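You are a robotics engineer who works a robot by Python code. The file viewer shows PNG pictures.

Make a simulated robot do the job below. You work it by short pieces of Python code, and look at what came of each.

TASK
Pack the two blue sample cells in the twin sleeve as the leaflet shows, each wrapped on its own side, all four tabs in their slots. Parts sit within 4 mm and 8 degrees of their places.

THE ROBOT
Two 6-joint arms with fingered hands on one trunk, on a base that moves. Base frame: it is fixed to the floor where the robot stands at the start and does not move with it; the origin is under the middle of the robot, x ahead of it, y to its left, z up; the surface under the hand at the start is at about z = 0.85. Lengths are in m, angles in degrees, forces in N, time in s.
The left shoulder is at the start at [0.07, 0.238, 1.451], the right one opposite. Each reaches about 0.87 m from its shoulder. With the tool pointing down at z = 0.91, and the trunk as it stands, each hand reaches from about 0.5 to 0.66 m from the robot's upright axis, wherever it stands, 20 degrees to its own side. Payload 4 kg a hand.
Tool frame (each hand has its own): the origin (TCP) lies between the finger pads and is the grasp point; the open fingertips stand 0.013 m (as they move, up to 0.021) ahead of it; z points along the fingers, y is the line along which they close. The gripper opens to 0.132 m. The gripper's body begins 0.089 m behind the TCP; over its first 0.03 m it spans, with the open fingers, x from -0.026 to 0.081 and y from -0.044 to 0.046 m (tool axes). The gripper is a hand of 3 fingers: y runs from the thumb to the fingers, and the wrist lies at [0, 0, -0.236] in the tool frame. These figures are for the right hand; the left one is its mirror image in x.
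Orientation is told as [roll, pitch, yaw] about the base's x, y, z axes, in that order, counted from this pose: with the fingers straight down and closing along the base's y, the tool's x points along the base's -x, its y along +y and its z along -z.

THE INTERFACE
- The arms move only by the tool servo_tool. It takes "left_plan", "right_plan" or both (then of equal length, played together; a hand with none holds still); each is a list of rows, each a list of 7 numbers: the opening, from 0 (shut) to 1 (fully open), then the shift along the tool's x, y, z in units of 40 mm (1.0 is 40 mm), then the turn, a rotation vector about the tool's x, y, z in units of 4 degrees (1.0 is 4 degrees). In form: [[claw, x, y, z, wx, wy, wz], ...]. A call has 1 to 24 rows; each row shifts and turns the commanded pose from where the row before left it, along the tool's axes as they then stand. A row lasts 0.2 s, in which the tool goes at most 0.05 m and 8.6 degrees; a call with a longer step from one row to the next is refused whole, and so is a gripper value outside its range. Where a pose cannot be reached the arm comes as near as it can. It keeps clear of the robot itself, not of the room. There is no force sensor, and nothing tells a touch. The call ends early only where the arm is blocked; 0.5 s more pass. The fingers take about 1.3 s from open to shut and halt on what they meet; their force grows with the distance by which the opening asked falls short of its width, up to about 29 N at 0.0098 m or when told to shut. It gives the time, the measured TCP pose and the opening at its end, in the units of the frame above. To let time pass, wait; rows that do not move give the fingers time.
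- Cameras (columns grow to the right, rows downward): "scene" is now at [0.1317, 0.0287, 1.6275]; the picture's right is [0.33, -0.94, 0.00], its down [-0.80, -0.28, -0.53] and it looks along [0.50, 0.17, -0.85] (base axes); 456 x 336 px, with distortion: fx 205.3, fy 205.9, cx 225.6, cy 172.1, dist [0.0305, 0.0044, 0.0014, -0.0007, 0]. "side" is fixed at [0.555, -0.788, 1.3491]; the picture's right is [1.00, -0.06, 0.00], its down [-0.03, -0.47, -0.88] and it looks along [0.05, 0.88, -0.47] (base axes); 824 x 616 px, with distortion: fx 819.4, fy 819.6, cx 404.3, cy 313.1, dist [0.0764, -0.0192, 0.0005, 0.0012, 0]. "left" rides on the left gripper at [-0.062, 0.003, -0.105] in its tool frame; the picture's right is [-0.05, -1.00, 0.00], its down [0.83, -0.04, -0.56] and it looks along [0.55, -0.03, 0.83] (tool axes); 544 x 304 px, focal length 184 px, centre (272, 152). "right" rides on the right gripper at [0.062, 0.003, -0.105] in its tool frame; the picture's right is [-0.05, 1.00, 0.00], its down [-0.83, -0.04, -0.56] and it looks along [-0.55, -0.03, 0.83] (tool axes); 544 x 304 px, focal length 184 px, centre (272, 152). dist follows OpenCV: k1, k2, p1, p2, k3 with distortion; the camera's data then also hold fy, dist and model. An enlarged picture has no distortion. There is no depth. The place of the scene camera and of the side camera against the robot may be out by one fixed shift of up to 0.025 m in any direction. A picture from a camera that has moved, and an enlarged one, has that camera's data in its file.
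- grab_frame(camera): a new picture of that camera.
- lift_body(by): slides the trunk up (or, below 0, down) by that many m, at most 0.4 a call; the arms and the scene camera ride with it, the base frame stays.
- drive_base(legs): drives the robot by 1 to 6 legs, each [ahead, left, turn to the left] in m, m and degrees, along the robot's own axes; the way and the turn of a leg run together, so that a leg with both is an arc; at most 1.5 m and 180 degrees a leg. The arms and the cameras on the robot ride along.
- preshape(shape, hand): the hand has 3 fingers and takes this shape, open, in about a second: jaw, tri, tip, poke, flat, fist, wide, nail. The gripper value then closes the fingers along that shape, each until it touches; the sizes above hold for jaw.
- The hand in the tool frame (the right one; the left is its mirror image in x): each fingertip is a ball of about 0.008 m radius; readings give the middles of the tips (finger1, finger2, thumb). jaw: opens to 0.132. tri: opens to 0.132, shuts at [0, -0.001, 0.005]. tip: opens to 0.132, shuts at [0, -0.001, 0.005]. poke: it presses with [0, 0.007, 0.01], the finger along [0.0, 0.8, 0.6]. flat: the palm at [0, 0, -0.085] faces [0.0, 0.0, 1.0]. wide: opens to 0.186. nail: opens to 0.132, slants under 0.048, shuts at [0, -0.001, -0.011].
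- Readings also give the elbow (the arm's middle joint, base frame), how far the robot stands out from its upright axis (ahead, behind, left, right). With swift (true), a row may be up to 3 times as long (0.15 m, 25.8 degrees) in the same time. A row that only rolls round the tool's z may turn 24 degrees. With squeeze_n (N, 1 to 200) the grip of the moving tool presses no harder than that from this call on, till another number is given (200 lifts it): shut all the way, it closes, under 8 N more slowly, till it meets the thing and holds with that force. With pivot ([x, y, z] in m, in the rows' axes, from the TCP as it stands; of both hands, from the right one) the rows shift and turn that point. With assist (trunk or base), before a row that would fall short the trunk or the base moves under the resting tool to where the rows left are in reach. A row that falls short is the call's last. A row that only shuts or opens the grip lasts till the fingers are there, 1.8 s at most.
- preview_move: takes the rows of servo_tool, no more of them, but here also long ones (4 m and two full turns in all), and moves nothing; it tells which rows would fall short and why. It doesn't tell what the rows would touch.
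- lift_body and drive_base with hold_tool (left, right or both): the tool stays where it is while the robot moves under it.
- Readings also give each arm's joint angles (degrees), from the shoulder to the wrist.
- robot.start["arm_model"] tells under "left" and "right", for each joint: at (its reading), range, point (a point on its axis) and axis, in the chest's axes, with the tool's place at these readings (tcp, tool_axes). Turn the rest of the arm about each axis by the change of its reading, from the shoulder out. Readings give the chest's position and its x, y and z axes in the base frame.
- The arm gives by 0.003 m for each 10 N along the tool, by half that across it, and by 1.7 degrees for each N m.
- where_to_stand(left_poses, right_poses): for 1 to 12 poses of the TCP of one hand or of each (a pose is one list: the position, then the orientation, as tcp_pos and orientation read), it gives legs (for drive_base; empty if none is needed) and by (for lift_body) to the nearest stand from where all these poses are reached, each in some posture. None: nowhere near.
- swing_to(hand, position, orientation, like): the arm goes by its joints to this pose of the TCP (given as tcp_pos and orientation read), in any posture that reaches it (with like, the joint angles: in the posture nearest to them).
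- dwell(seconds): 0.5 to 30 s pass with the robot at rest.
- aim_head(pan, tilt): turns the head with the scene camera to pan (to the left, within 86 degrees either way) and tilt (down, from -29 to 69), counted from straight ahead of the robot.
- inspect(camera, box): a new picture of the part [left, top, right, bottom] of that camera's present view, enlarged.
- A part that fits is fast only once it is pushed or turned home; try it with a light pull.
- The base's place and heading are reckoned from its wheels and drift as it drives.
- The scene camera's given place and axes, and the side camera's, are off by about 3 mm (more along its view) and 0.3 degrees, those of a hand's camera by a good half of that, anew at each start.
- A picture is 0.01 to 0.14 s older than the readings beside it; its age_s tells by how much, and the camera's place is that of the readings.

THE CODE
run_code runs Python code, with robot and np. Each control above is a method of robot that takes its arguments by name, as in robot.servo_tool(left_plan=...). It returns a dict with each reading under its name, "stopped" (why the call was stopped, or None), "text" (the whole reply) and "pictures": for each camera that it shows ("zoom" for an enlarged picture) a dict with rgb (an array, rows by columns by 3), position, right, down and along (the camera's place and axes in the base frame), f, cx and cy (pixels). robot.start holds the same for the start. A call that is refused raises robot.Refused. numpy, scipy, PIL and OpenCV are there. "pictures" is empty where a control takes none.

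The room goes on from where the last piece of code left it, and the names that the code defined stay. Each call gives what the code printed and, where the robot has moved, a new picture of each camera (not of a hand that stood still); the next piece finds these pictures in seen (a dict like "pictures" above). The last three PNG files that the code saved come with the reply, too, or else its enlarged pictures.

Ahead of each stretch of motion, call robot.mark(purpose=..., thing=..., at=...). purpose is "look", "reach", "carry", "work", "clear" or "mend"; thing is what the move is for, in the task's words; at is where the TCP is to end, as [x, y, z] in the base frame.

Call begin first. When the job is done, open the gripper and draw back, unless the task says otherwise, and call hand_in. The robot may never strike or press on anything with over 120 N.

Request:
begin()

```text
The code runs in /workdir/runs/start0.
clock: 0.0
left_tcp_pos: [0.395, 0.333, 1.0469]
left_orientation: [-0.2, -0.2, 0.1]
left_grip_width: 0.1319
left_shape: jaw
left_fingertips: [[-0.0116, 0.0744, 0.0054], [0.012, 0.0742, 0.0052], [-0.0001, -0.0755, 0.0046]]
left_joint angles: [0.5, 29.2, 0.0, 118.9, 32.9, -115.1, 105.2]
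left_elbow: [0.1005, 0.3945, 1.1718]
right_tcp_pos: [0.6129, -0.102, 1.0965]
right_orientation: [0.1, 0.1, 0.0]
right_grip_width: 0.1321
right_shape: jaw
right_fingertips: [[0.0119, 0.0746, 0.005], [-0.0124, 0.0738, 0.0046], [0.0, -0.075, 0.0041]]
right_joint angles: [44.3, -16.3, 0.0, 65.3, -12.3, -110.3, -82.8]
right_elbow: [0.3071, -0.1497, 1.2526]
trunk travel left (down, up): [-0.897, 0.043]
robot x, y, heading: [0.0023, 0.0016, -0.0]
stands out: [0.654, 0.235, 0.466, 0.304]
chest position: [0.0035, 0.0014, 1.4518]
chest axes: [[1.0, 0.0, -0.0026], [0.0, 1.0, -0.0009], [0.0026, 0.0009, 1.0]]
head pan, tilt: [19.3, 58.0]
at 0 s; pictures: scene, right, left, side
```

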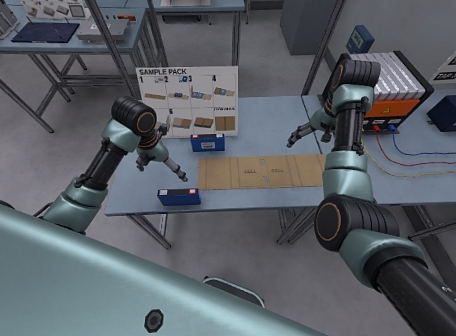

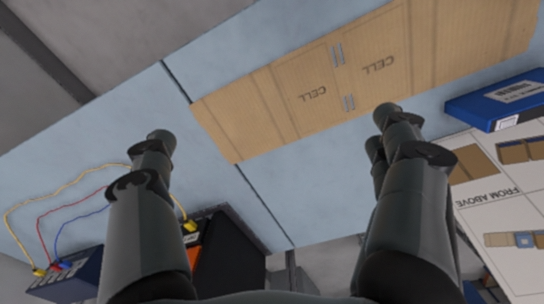

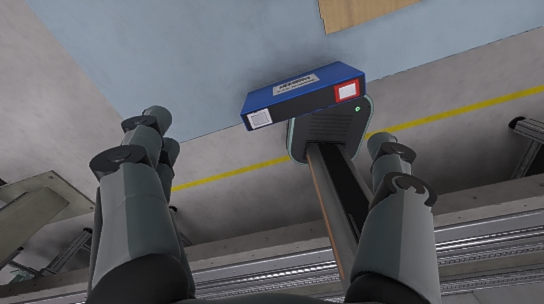

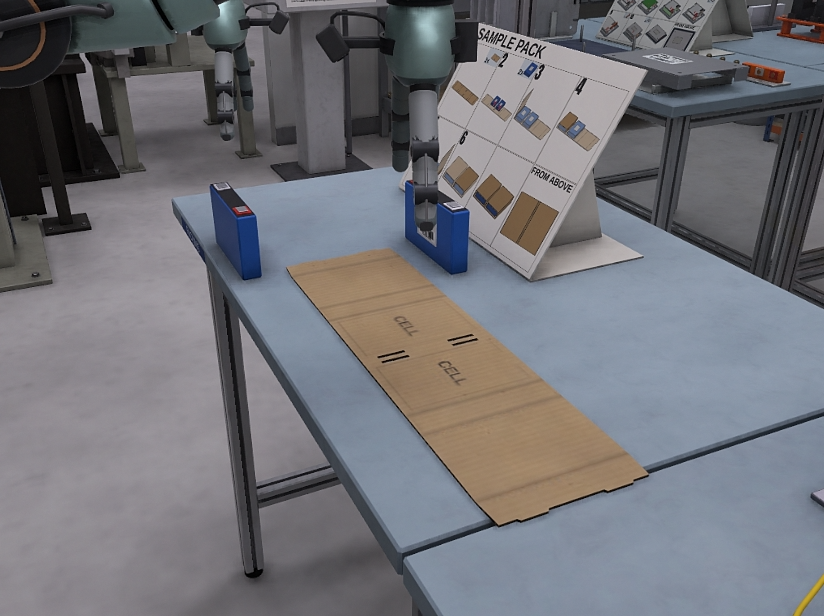

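```python
from PIL import Image
import cv2
print(robot.start.keys())
for k,v in robot.start['pictures'].items():
    print(k, {a:(b if a!='rgb' else b.shape) for a,b in v.items()})
r=robot.inspect(camera='scene', box=[130,60,245,145])
Image.fromarray(r['pictures']['zoom']['rgb']).save('a.png')
print(r['pictures']['zoom']['rgb'].shape)
r=robot.inspect(camera='side', box=[420,10,660,290])
Image.fromarray(r['pictures']['zoom']['rgb']).save('b.png')
r=robot.inspect(camera='scene', box=[150,120,340,215])
Image.fromarray(r['pictures']['zoom']['rgb']).save('c.png')
print(r['text'])
```

```text
dict_keys(['stopped', 'text', 'clock', 'left_tcp_pos', 'left_orientation', 'left_grip_width', 'left_shape', 'left_fingertips', 'left_joint angles', 'left_elbow', 'right_tcp_pos', 'right_orientation', 'right_grip_width', 'right_shape', 'right_fingertips', 'right_joint angles', 'right_elbow', 'trunk travel left (down, up)', 'robot x, y, heading', 'stands out', 'chest position', 'chest axes', 'head pan, tilt', 'pictures', 'arm_model'])
scene {'position': array([0.1317, 0.0287, 1.6275]), 'right': array([ 0.331 , -0.9436,  0.    ]), 'down': array([-0.8015, -0.2812, -0.5277]), 'along': array([ 0.498 ,  0.1747, -0.8494]), 'f': 205.3, 'cx': 225.6, 'cy': 172.1, 'fy': 205.9, 'dist': array([ 0.0305,  0.0044,  0.0014, -0.0007,  0.    ]), 'model': 'radial', 'age_s': 0.098, 'rgb': (336, 456, 3)}
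right {'position': array([ 0.5505, -0.0984,  1.2023]), 'right': array([ 0.0528,  0.9986, -0.001 ]), 'down': array([ 0.8315, -0.0434,  0.5538]), 'along': array([ 0.5529, -0.0301, -0.8326]), 'f': 184.2, 'cx': 272.0, 'cy': 152.0, 'age_s': 0.077, 'rgb': (304, 544, 3)}
left {'position': array([0.4589, 0.3363, 1.1526]), 'right': array([ 0.0515, -0.9986,  0.0045]), 'down': array([-0.833 , -0.0405,  0.5518]), 'along': array([-0.5509, -0.0322, -0.8339]), 'f': 184.2, 'cx': 272.0, 'cy': 152.0, 'age_s': 0.089, 'rgb': (304, 544, 3)}
side {'position': array([ 0.555 , -0.788 ,  1.3491]), 'right': array([ 0.9981, -0.0623,  0.    ]), 'down': array([-0.0294, -0.4706, -0.8819]), 'along': array([ 0.0549,  0.8801, -0.4715]), 'f': 819.4, 'cx': 404.3, 'cy': 313.1, 'fy': 819.6, 'dist': array([ 0.0764, -0.0192,  0.0005,  0.0012,  0.    ]), 'model': 'radial', 'age_s': 0.081, 'rgb': (616, 824, 3)}
(334, 456, 3)
2.42 times; it has an f, cx and cy of its own
at 0 s; pictures: a.png, b.png, c.png
```

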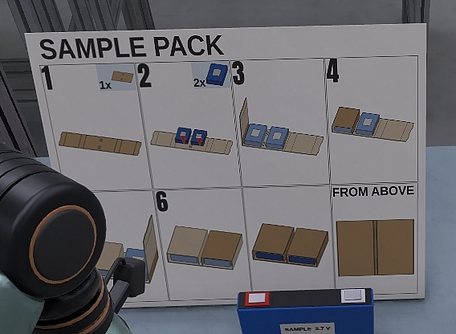

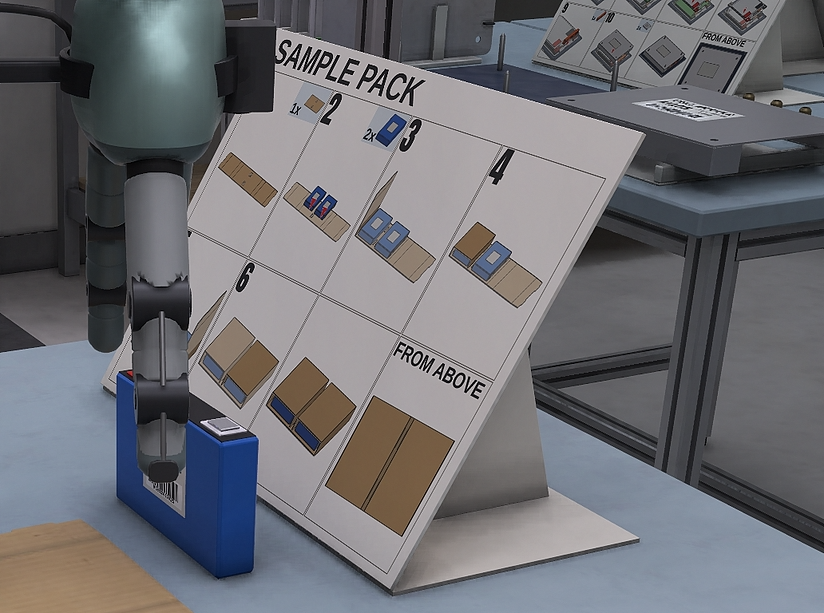

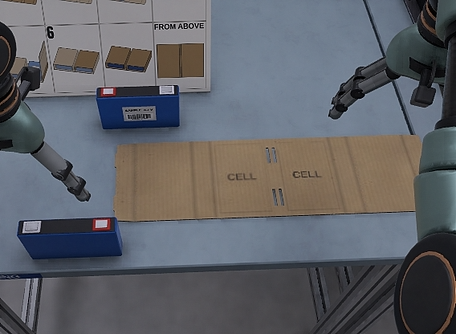

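```python
def zoom(cam, box, name=None, scale=2):
    r=robot.inspect(camera=cam, box=box)
    p=r['pictures']['zoom']
    im=Image.fromarray(p['rgb'])
    if name:
        im.resize((int(im.width*scale),int(im.height*scale)),Image.LANCZOS).save(name)
    return p
p=zoom('scene',[163,72,213,109],'a.png')
p=zoom('scene',[188,72,238,109],'b.png')
p=zoom('scene',[155,100,215,140],'c.png')
```

```text
at 0 s; pictures: a.png, b.png, c.png
```

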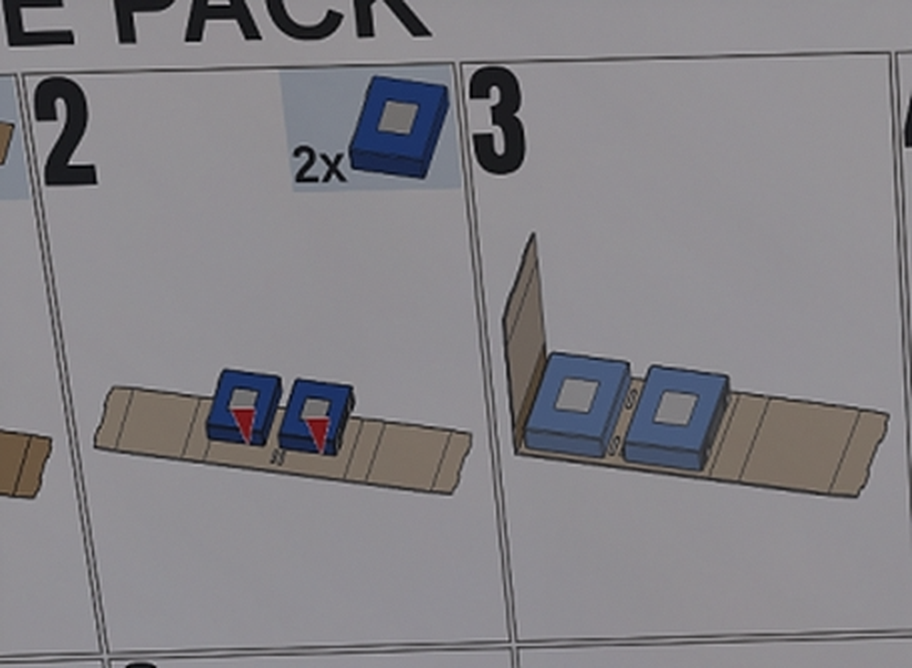

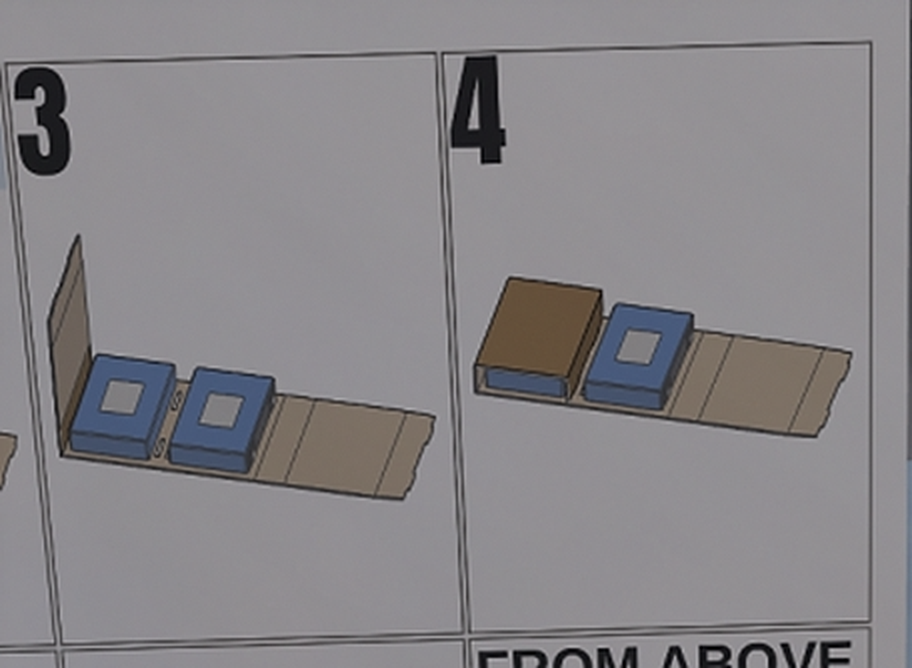

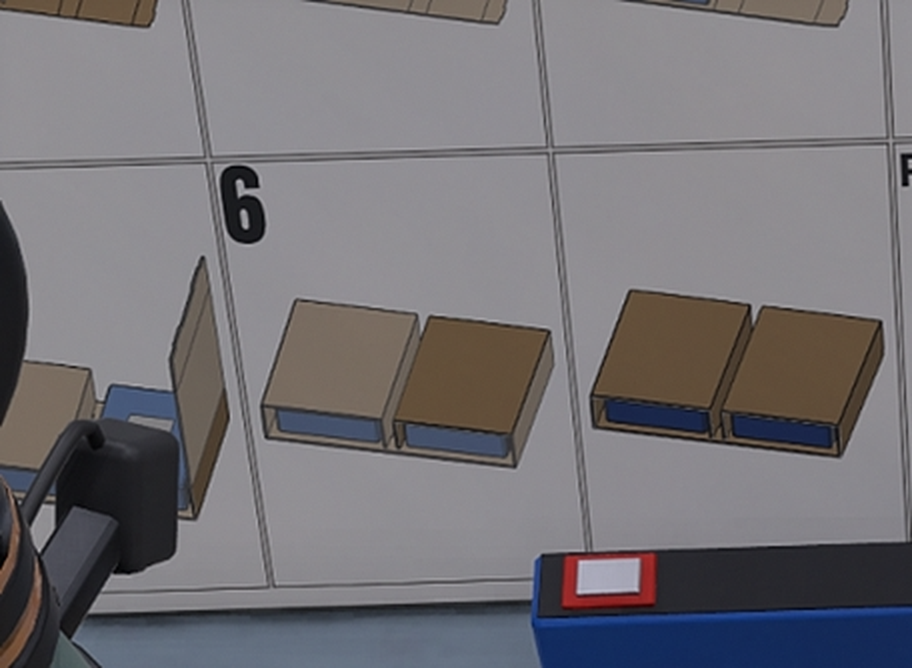

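```python
p=zoom('side',[475,65,575,140],'a.png',1.3)
p=zoom('side',[510,80,610,155],'b.png',1.3)
p=zoom('side',[440,140,580,260],'c.png',1.3)
```

```text
at 0 s; pictures: a.png, b.png, c.png
```

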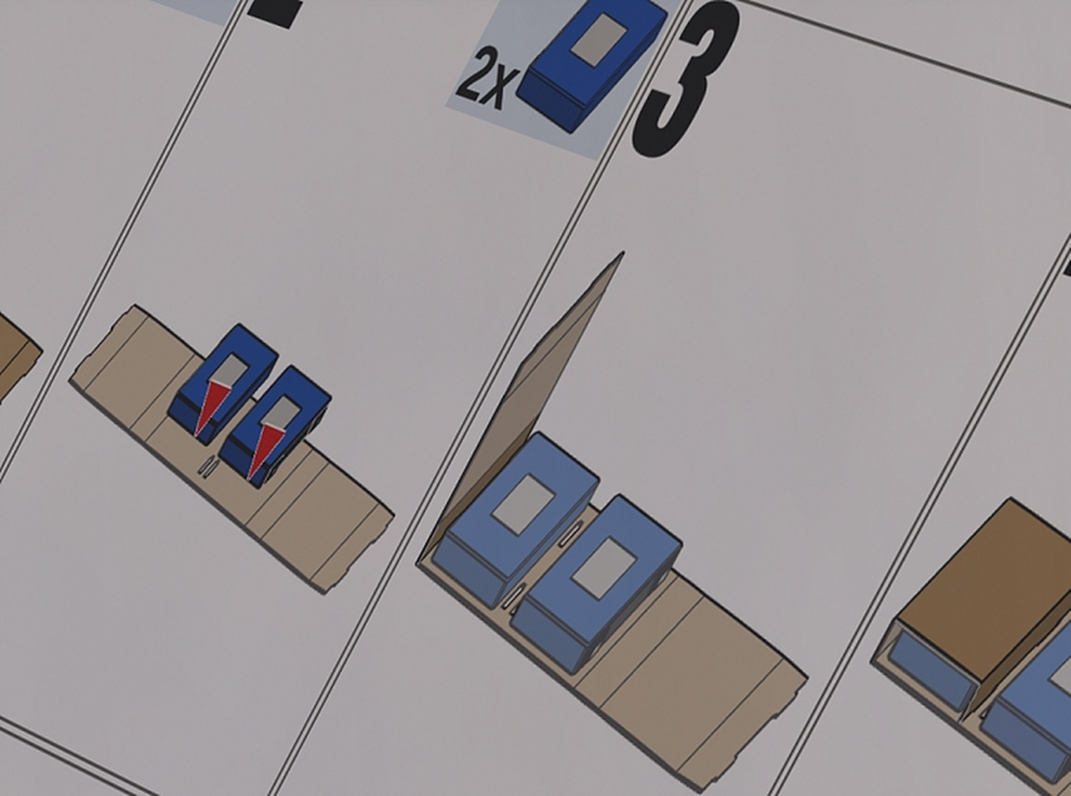

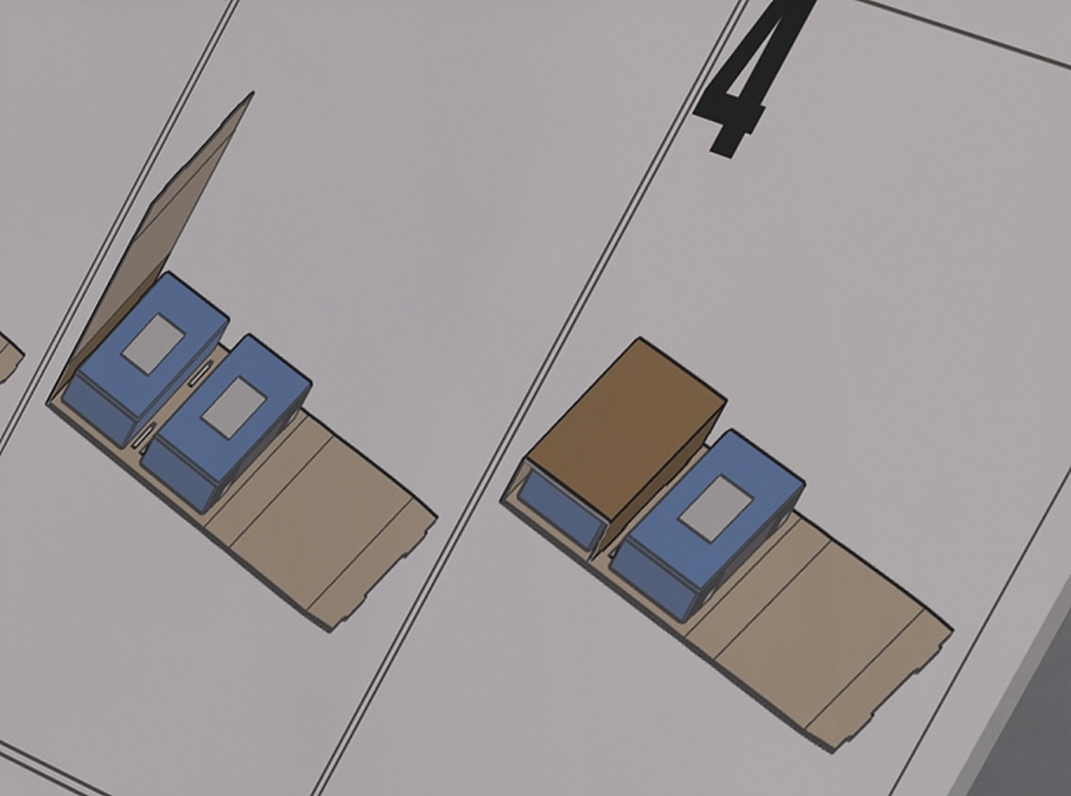

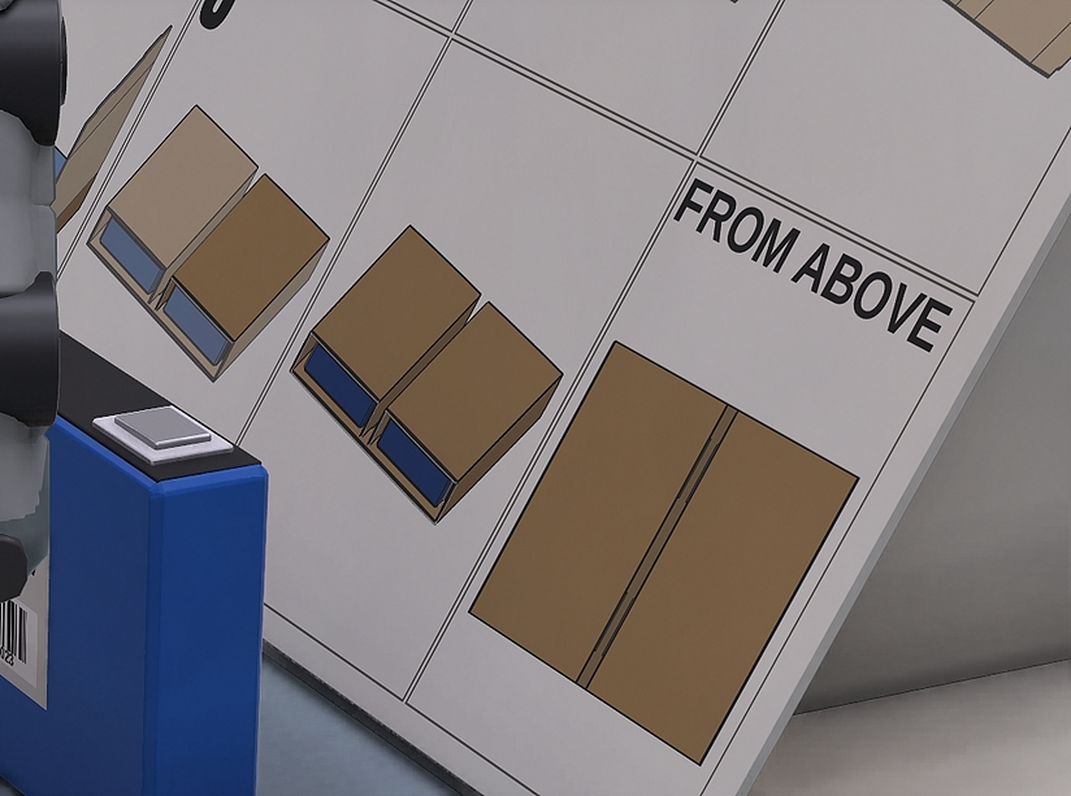

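```python
p=zoom('side',[488,92,510,114],'a.png',1.3)
p=zoom('side',[512,103,546,135],'b.png',1.3)
p=zoom('scene',[172,88,186,101],'c.png',2)
print(p['rgb'].shape,p['f'])
```

```text
(334, 456, 3) 3246.8
at 0 s; pictures: a.png, b.png, c.png
```

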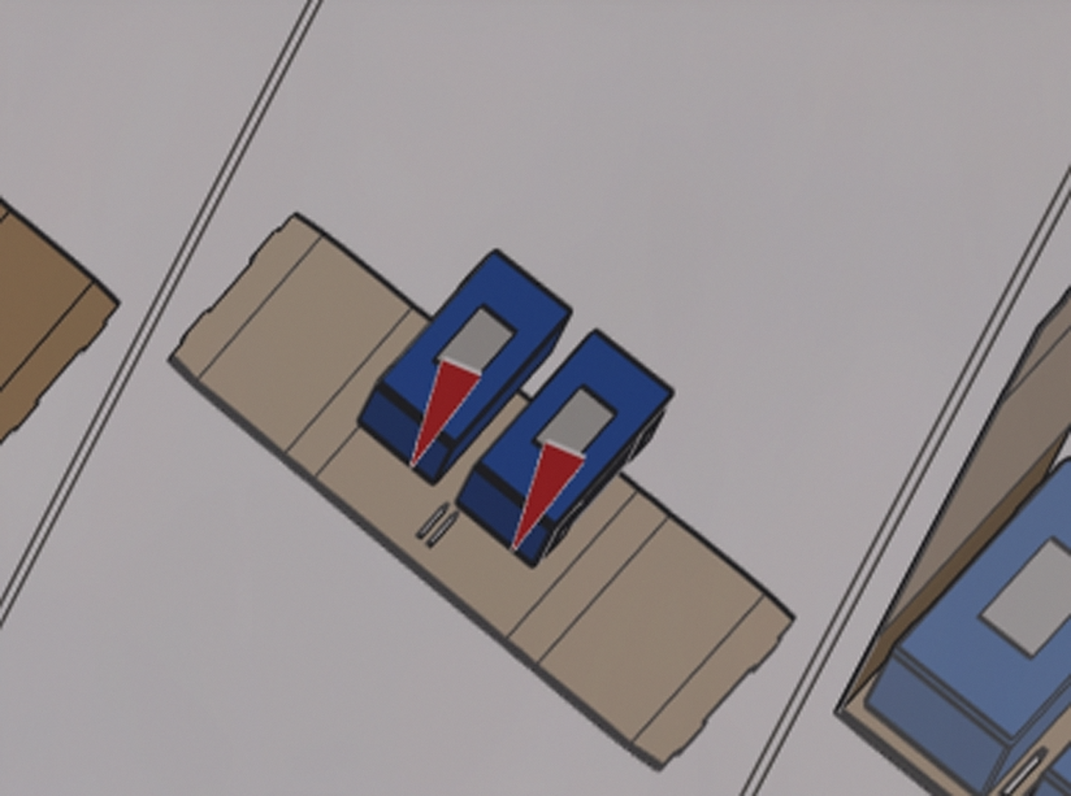

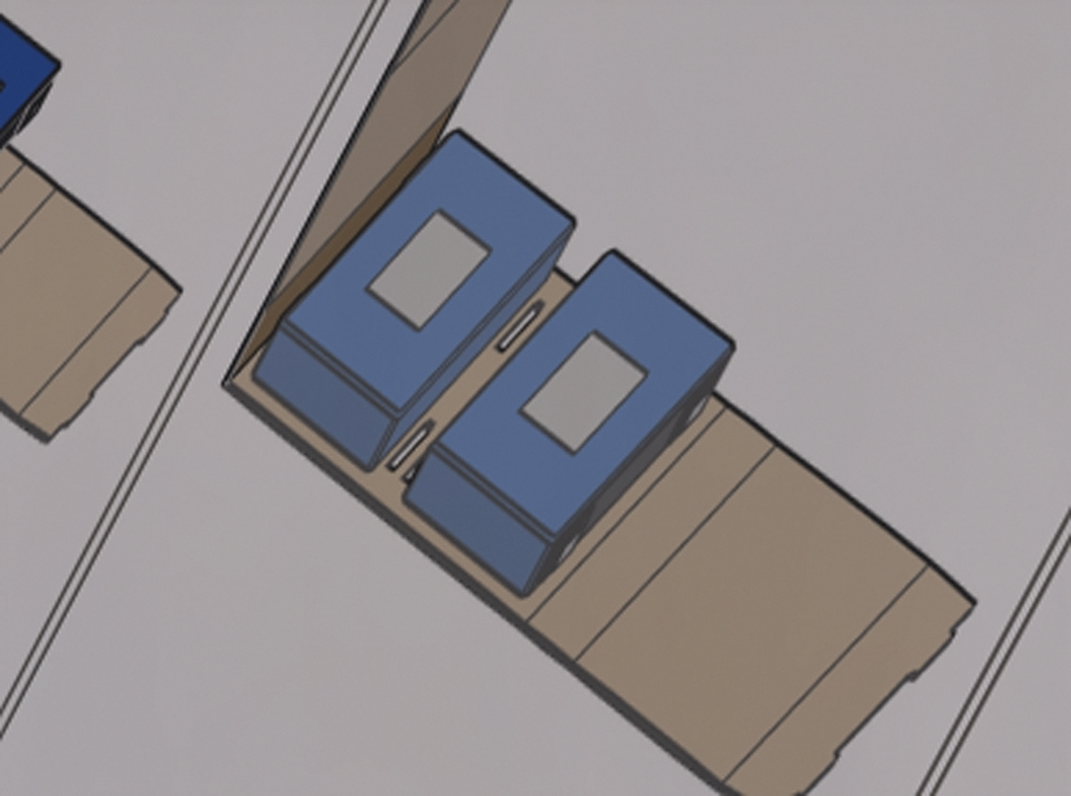

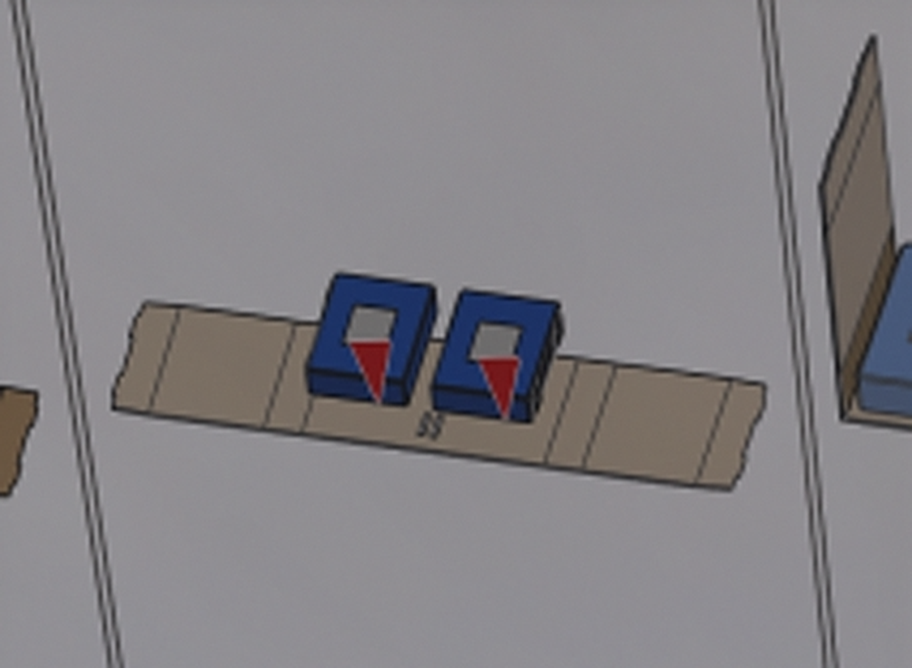

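```python
def ray(p,u,v):
    fy=p.get('fy',p['f'])
    if 'dist' in p and p['dist'] is not None:
        K=np.array([[p['f'],0,p['cx']],[0,fy,p['cy']],[0,0,1.]])
        x,y=cv2.undistortPoints(np.array([[[u,v]]],float),K,np.array(p['dist'],float))[0,0]
    else:
        x=(u-p['cx'])/p['f']; y=(v-p['cy'])/fy
    d=np.array(p['along'])+x*np.array(p['right'])+y*np.array(p['down'])
    return np.array(p['position'],float), d/np.linalg.norm(d)
def onz(p,u,v,z):
    o,d=ray(p,u,v); return o+d*(z-o[2])/d[2]
def proj(p,X):
    X=np.atleast_2d(np.array(X,float))-p['position']
    c=np.stack([X@p['right'],X@p['down'],X@p['along']],1)
    fy=p.get('fy',p['f'])
    if 'dist' in p and p['dist'] is not None:
        K=np.array([[p['f'],0,p['cx']],[0,fy,p['cy']],[0,0,1.]])
        return cv2.projectPoints(c,np.zeros(3),np.zeros(3),K,np.array(p['dist'],float))[0][:,0]
    return np.stack([p['cx']+p['f']*c[:,0]/c[:,2],p['cy']+fy*c[:,1]/c[:,2]],1)
def tri(obs):
    A=np.zeros((3,3));b=np.zeros(3)
    rs=[ray(*o) for o in obs]
    for o,d in rs:
        M=np.eye(3)-np.outer(d,d);A+=M;b+=M@o
    X=np.linalg.solve(A,b)
    return X,[float(np.linalg.norm(np.cross(X-o,d))) for o,d in rs]
np.set_printoptions(precision=4,suppress=True,linewidth=150)
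Z={}
Z['side1']=zoom('side',[270,230,500,400],'a.png',1.3)
Z['side2']=zoom('side',[390,360,660,540],'b.png',1.3)
Z['side3']=zoom('side',[360,310,500,400],'c.png',1.3)
for k,p in Z.items(): print(k,{a:(b if a!='rgb' else b.shape) for a,b in p.items()})
```

```text
side1 {'position': array([ 0.555 , -0.788 ,  1.3491]), 'right': array([ 0.9981, -0.0623,  0.    ]), 'down': array([-0.0294, -0.4706, -0.8819]), 'along': array([ 0.0549,  0.8801, -0.4715]), 'f': 2940.2, 'cx': 481.0, 'cy': 299.7, 'age_s': 0.081, 'rgb': (613, 824, 3)}
side2 {'position': array([ 0.555 , -0.788 ,  1.3491]), 'right': array([ 0.9981, -0.0623,  0.    ]), 'down': array([-0.0294, -0.4706, -0.8819]), 'along': array([ 0.0549,  0.8801, -0.4715]), 'f': 2520.9, 'cx': 43.9, 'cy': -111.8, 'age_s': 0.081, 'rgb': (613, 824, 3)}
side3 {'position': array([ 0.555 , -0.788 ,  1.3491]), 'right': array([ 0.9981, -0.0623,  0.    ]), 'down': array([-0.0294, -0.4706, -0.8819]), 'along': array([ 0.0549,  0.8801, -0.4715]), 'f': 4829.0, 'cx': 260.8, 'cy': 59.9, 'age_s': 0.081, 'rgb': (613, 824, 3)}
at 0 s; pictures: a.png, b.png, c.png
```

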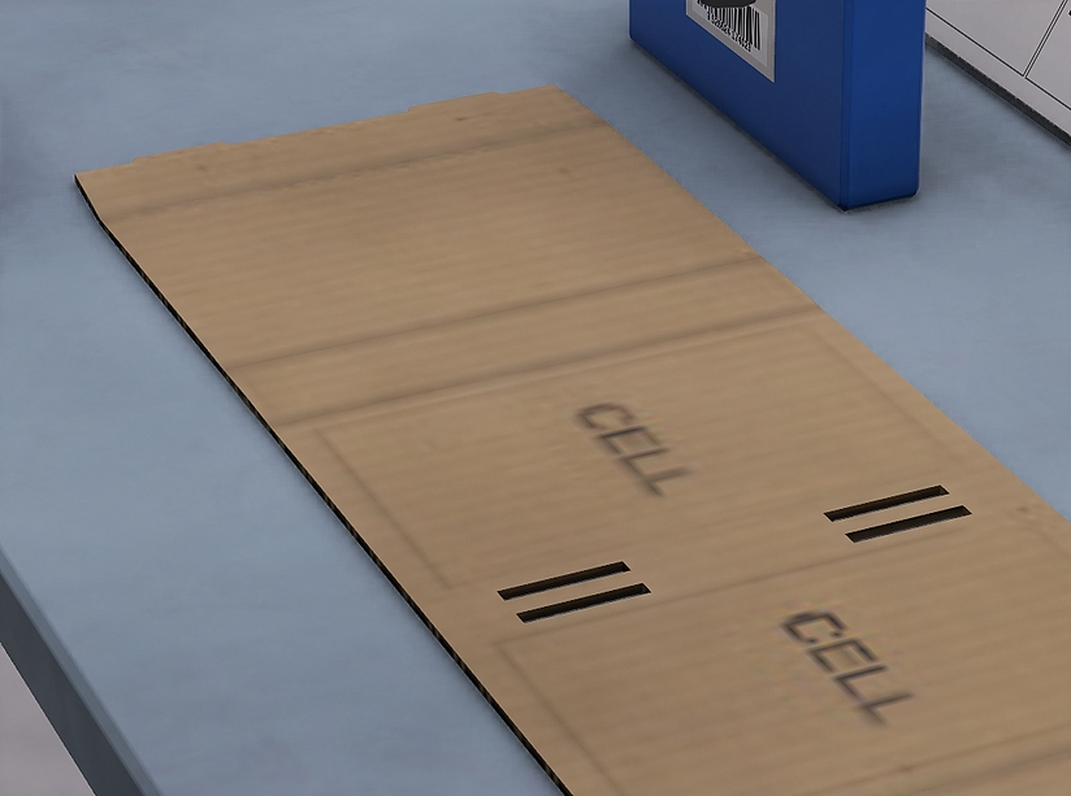

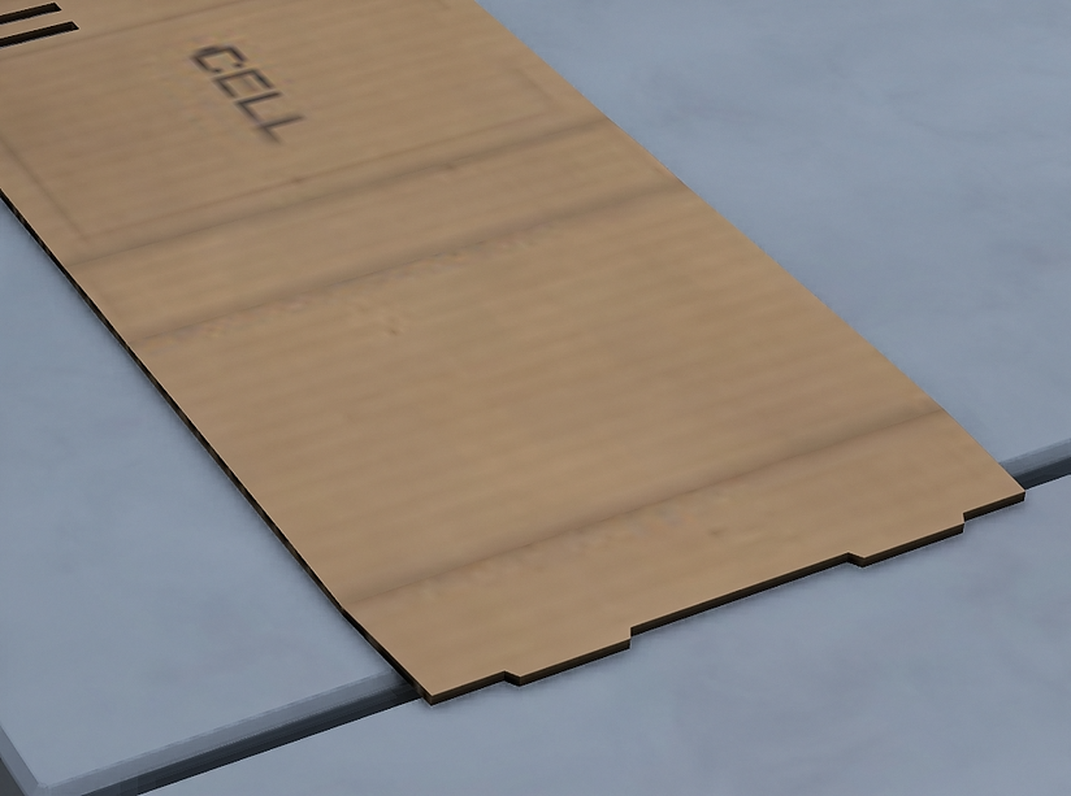

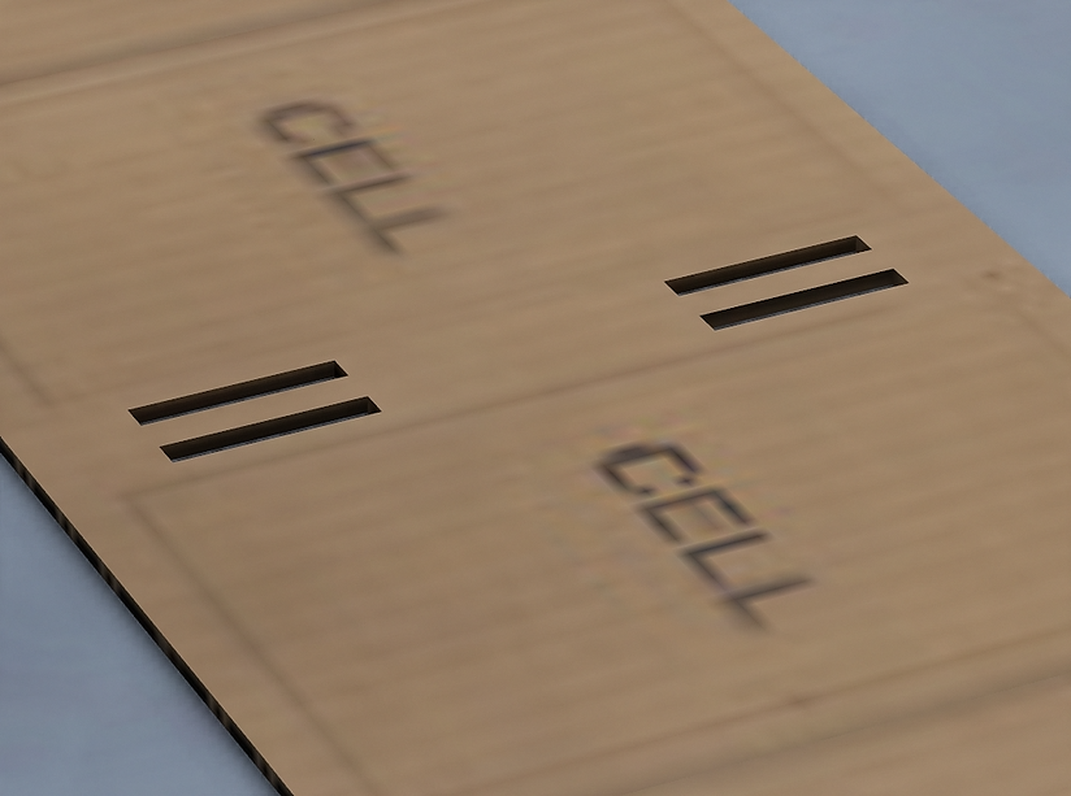

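```python
Z['r1']=zoom('right',[280,30,400,130],'a.png',2)
Z['r2']=zoom('right',[180,60,320,175],'b.png',2)
Z['sc1']=zoom('scene',[235,148,295,195],'c.png',2)
for k in ['r1','r2','sc1']: print(k,{a:(b if a!='rgb' else b.shape) for a,b in Z[k].items()})
```

```text
r1 {'position': array([ 0.5505, -0.0984,  1.2023]), 'right': array([ 0.0528,  0.9986, -0.001 ]), 'down': array([ 0.8315, -0.0434,  0.5538]), 'along': array([ 0.5529, -0.0301, -0.8326]), 'f': 560.0, 'cx': 65.3, 'cy': 370.9, 'age_s': 0.077, 'rgb': (304, 544, 3)}
r2 {'position': array([ 0.5505, -0.0984,  1.2023]), 'right': array([ 0.0528,  0.9986, -0.001 ]), 'down': array([ 0.8315, -0.0434,  0.5538]), 'along': array([ 0.5529, -0.0301, -0.8326]), 'f': 486.9, 'cx': 330.2, 'cy': 243.2, 'age_s': 0.077, 'rgb': (304, 544, 3)}
sc1 {'position': array([0.1317, 0.0287, 1.6275]), 'right': array([ 0.331 , -0.9436,  0.    ]), 'down': array([-0.8015, -0.2812, -0.5277]), 'along': array([ 0.498 ,  0.1747, -0.8494]), 'f': 1463.0, 'cx': -52.2, 'cy': 171.2, 'age_s': 0.098, 'rgb': (334, 456, 3)}
at 0 s; pictures: a.png, b.png, c.png
```

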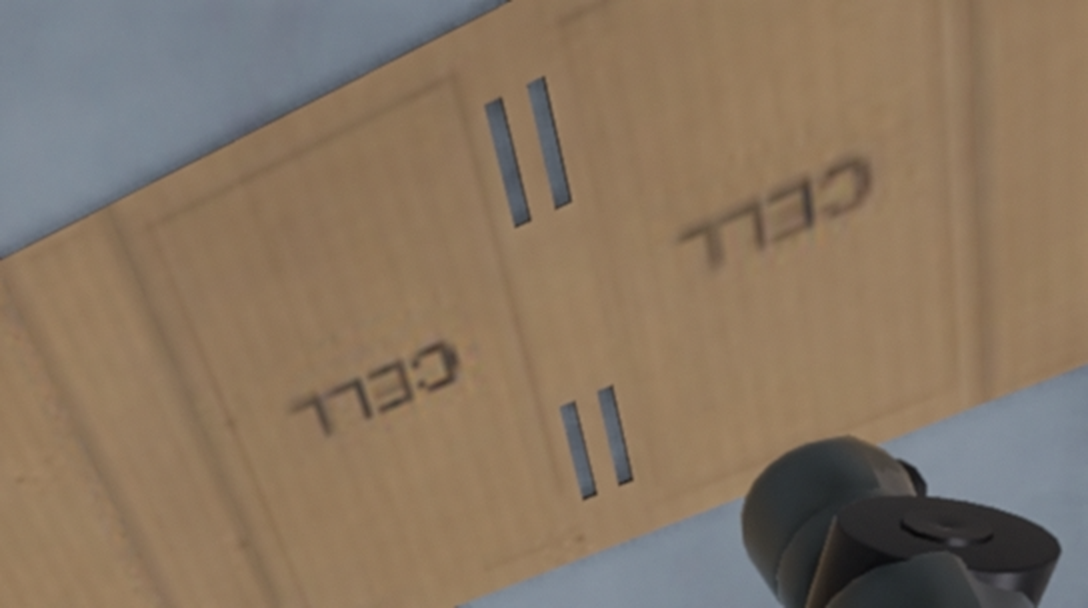

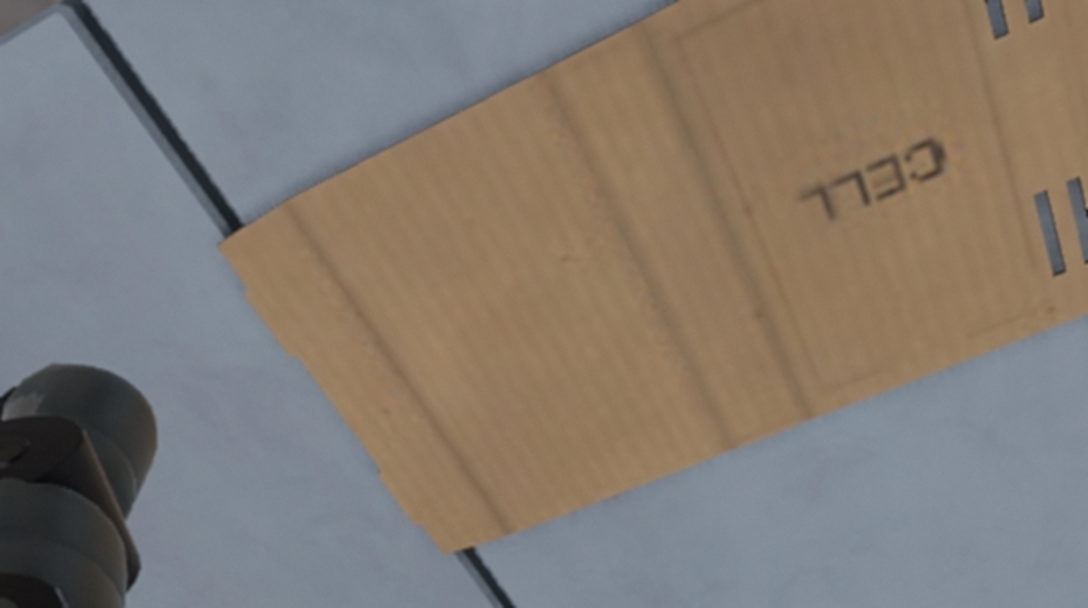

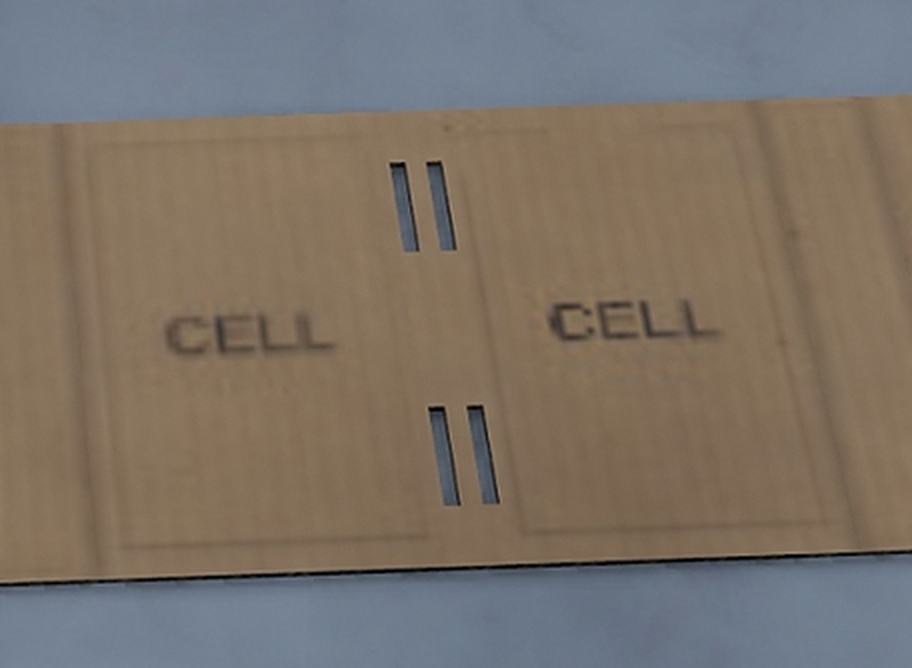

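```python
Z['l1']=zoom('left',[230,0,400,140],'a.png',2)
Z['side4']=zoom('side',[190,170,330,290],'b.png',1.3)
Z['sc2']=zoom('scene',[150,150,225,212],'c.png',2)
```

```text
at 0 s; pictures: a.png, b.png, c.png
```

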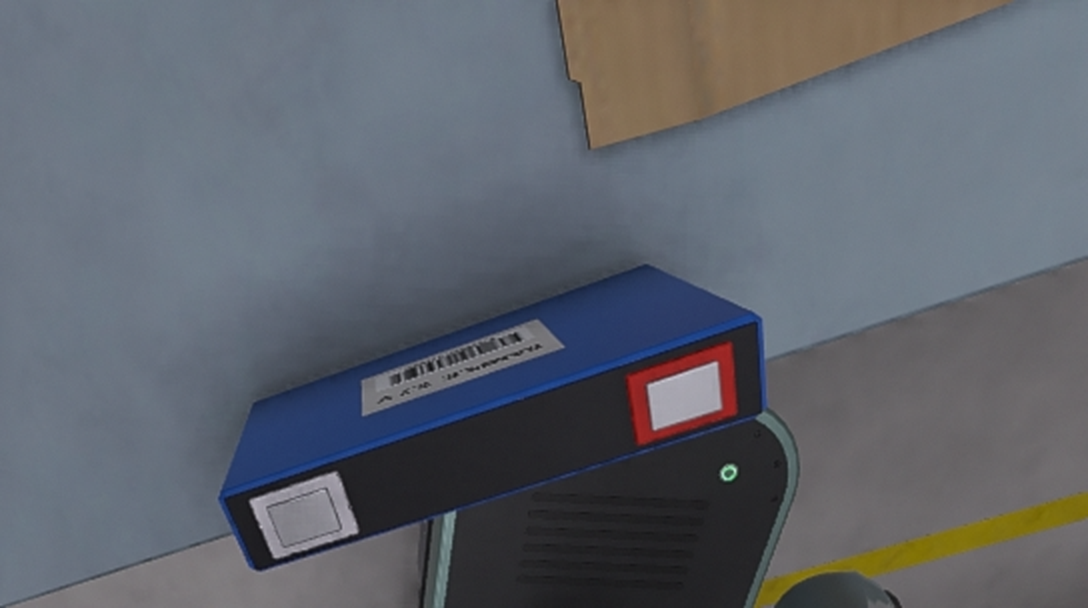

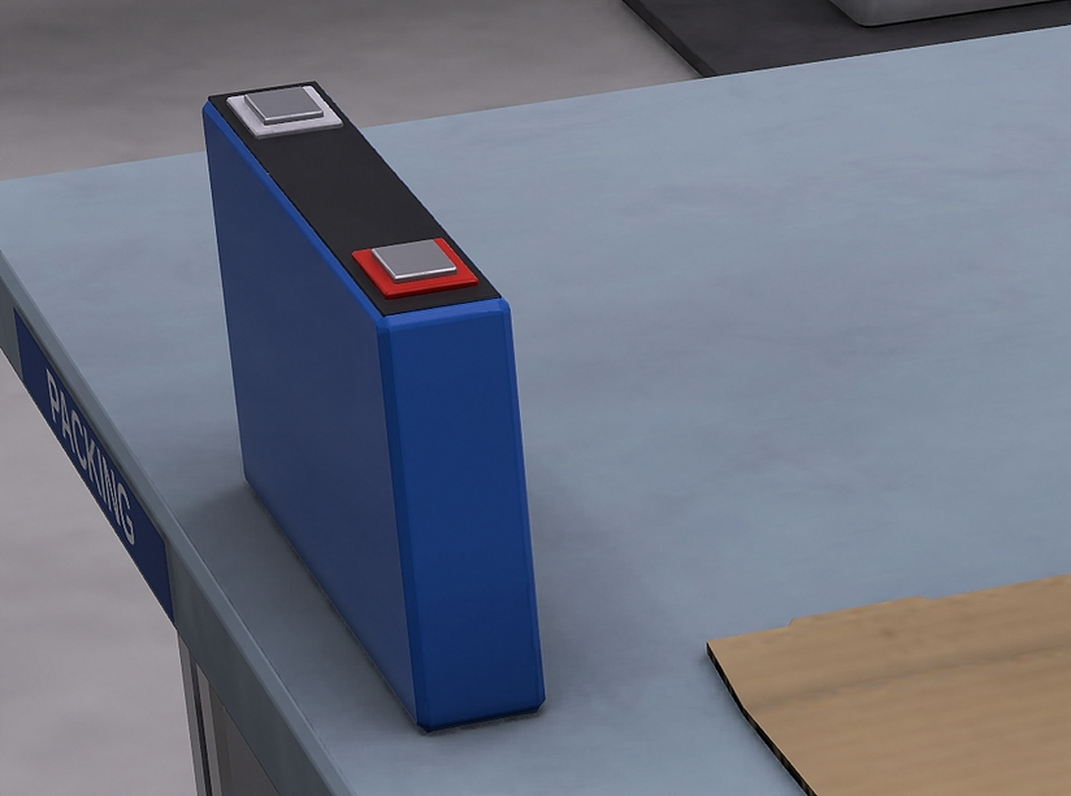

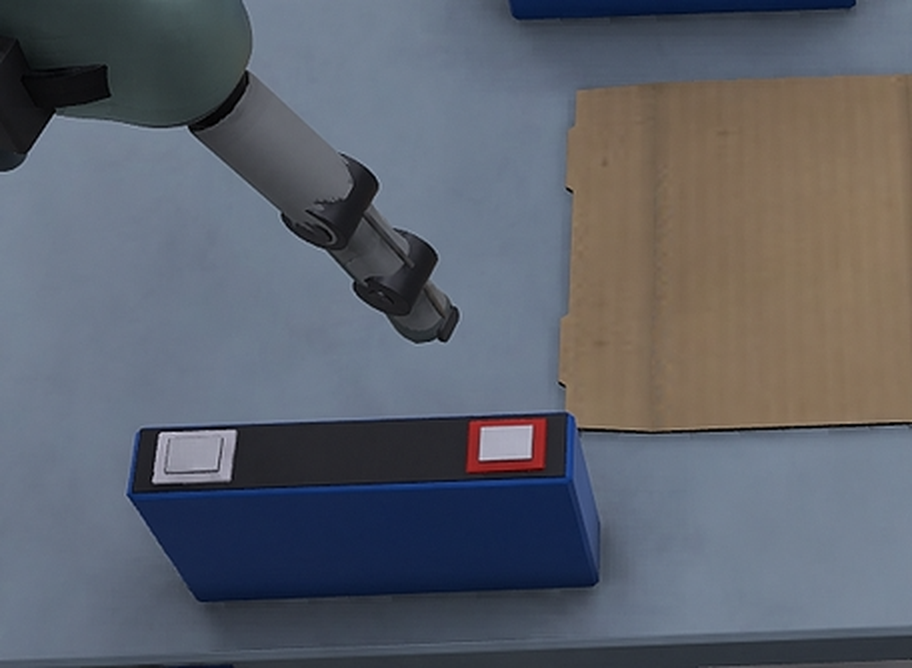

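```python
Z['r3']=zoom('right',[420,20,544,140],'a.png',2)
Z['side5']=zoom('side',[370,160,500,285],'b.png',1.3)
Z['sc3']=zoom('scene',[180,125,240,168],'c.png',2)
```

```text
at 0 s; pictures: a.png, b.png, c.png
```

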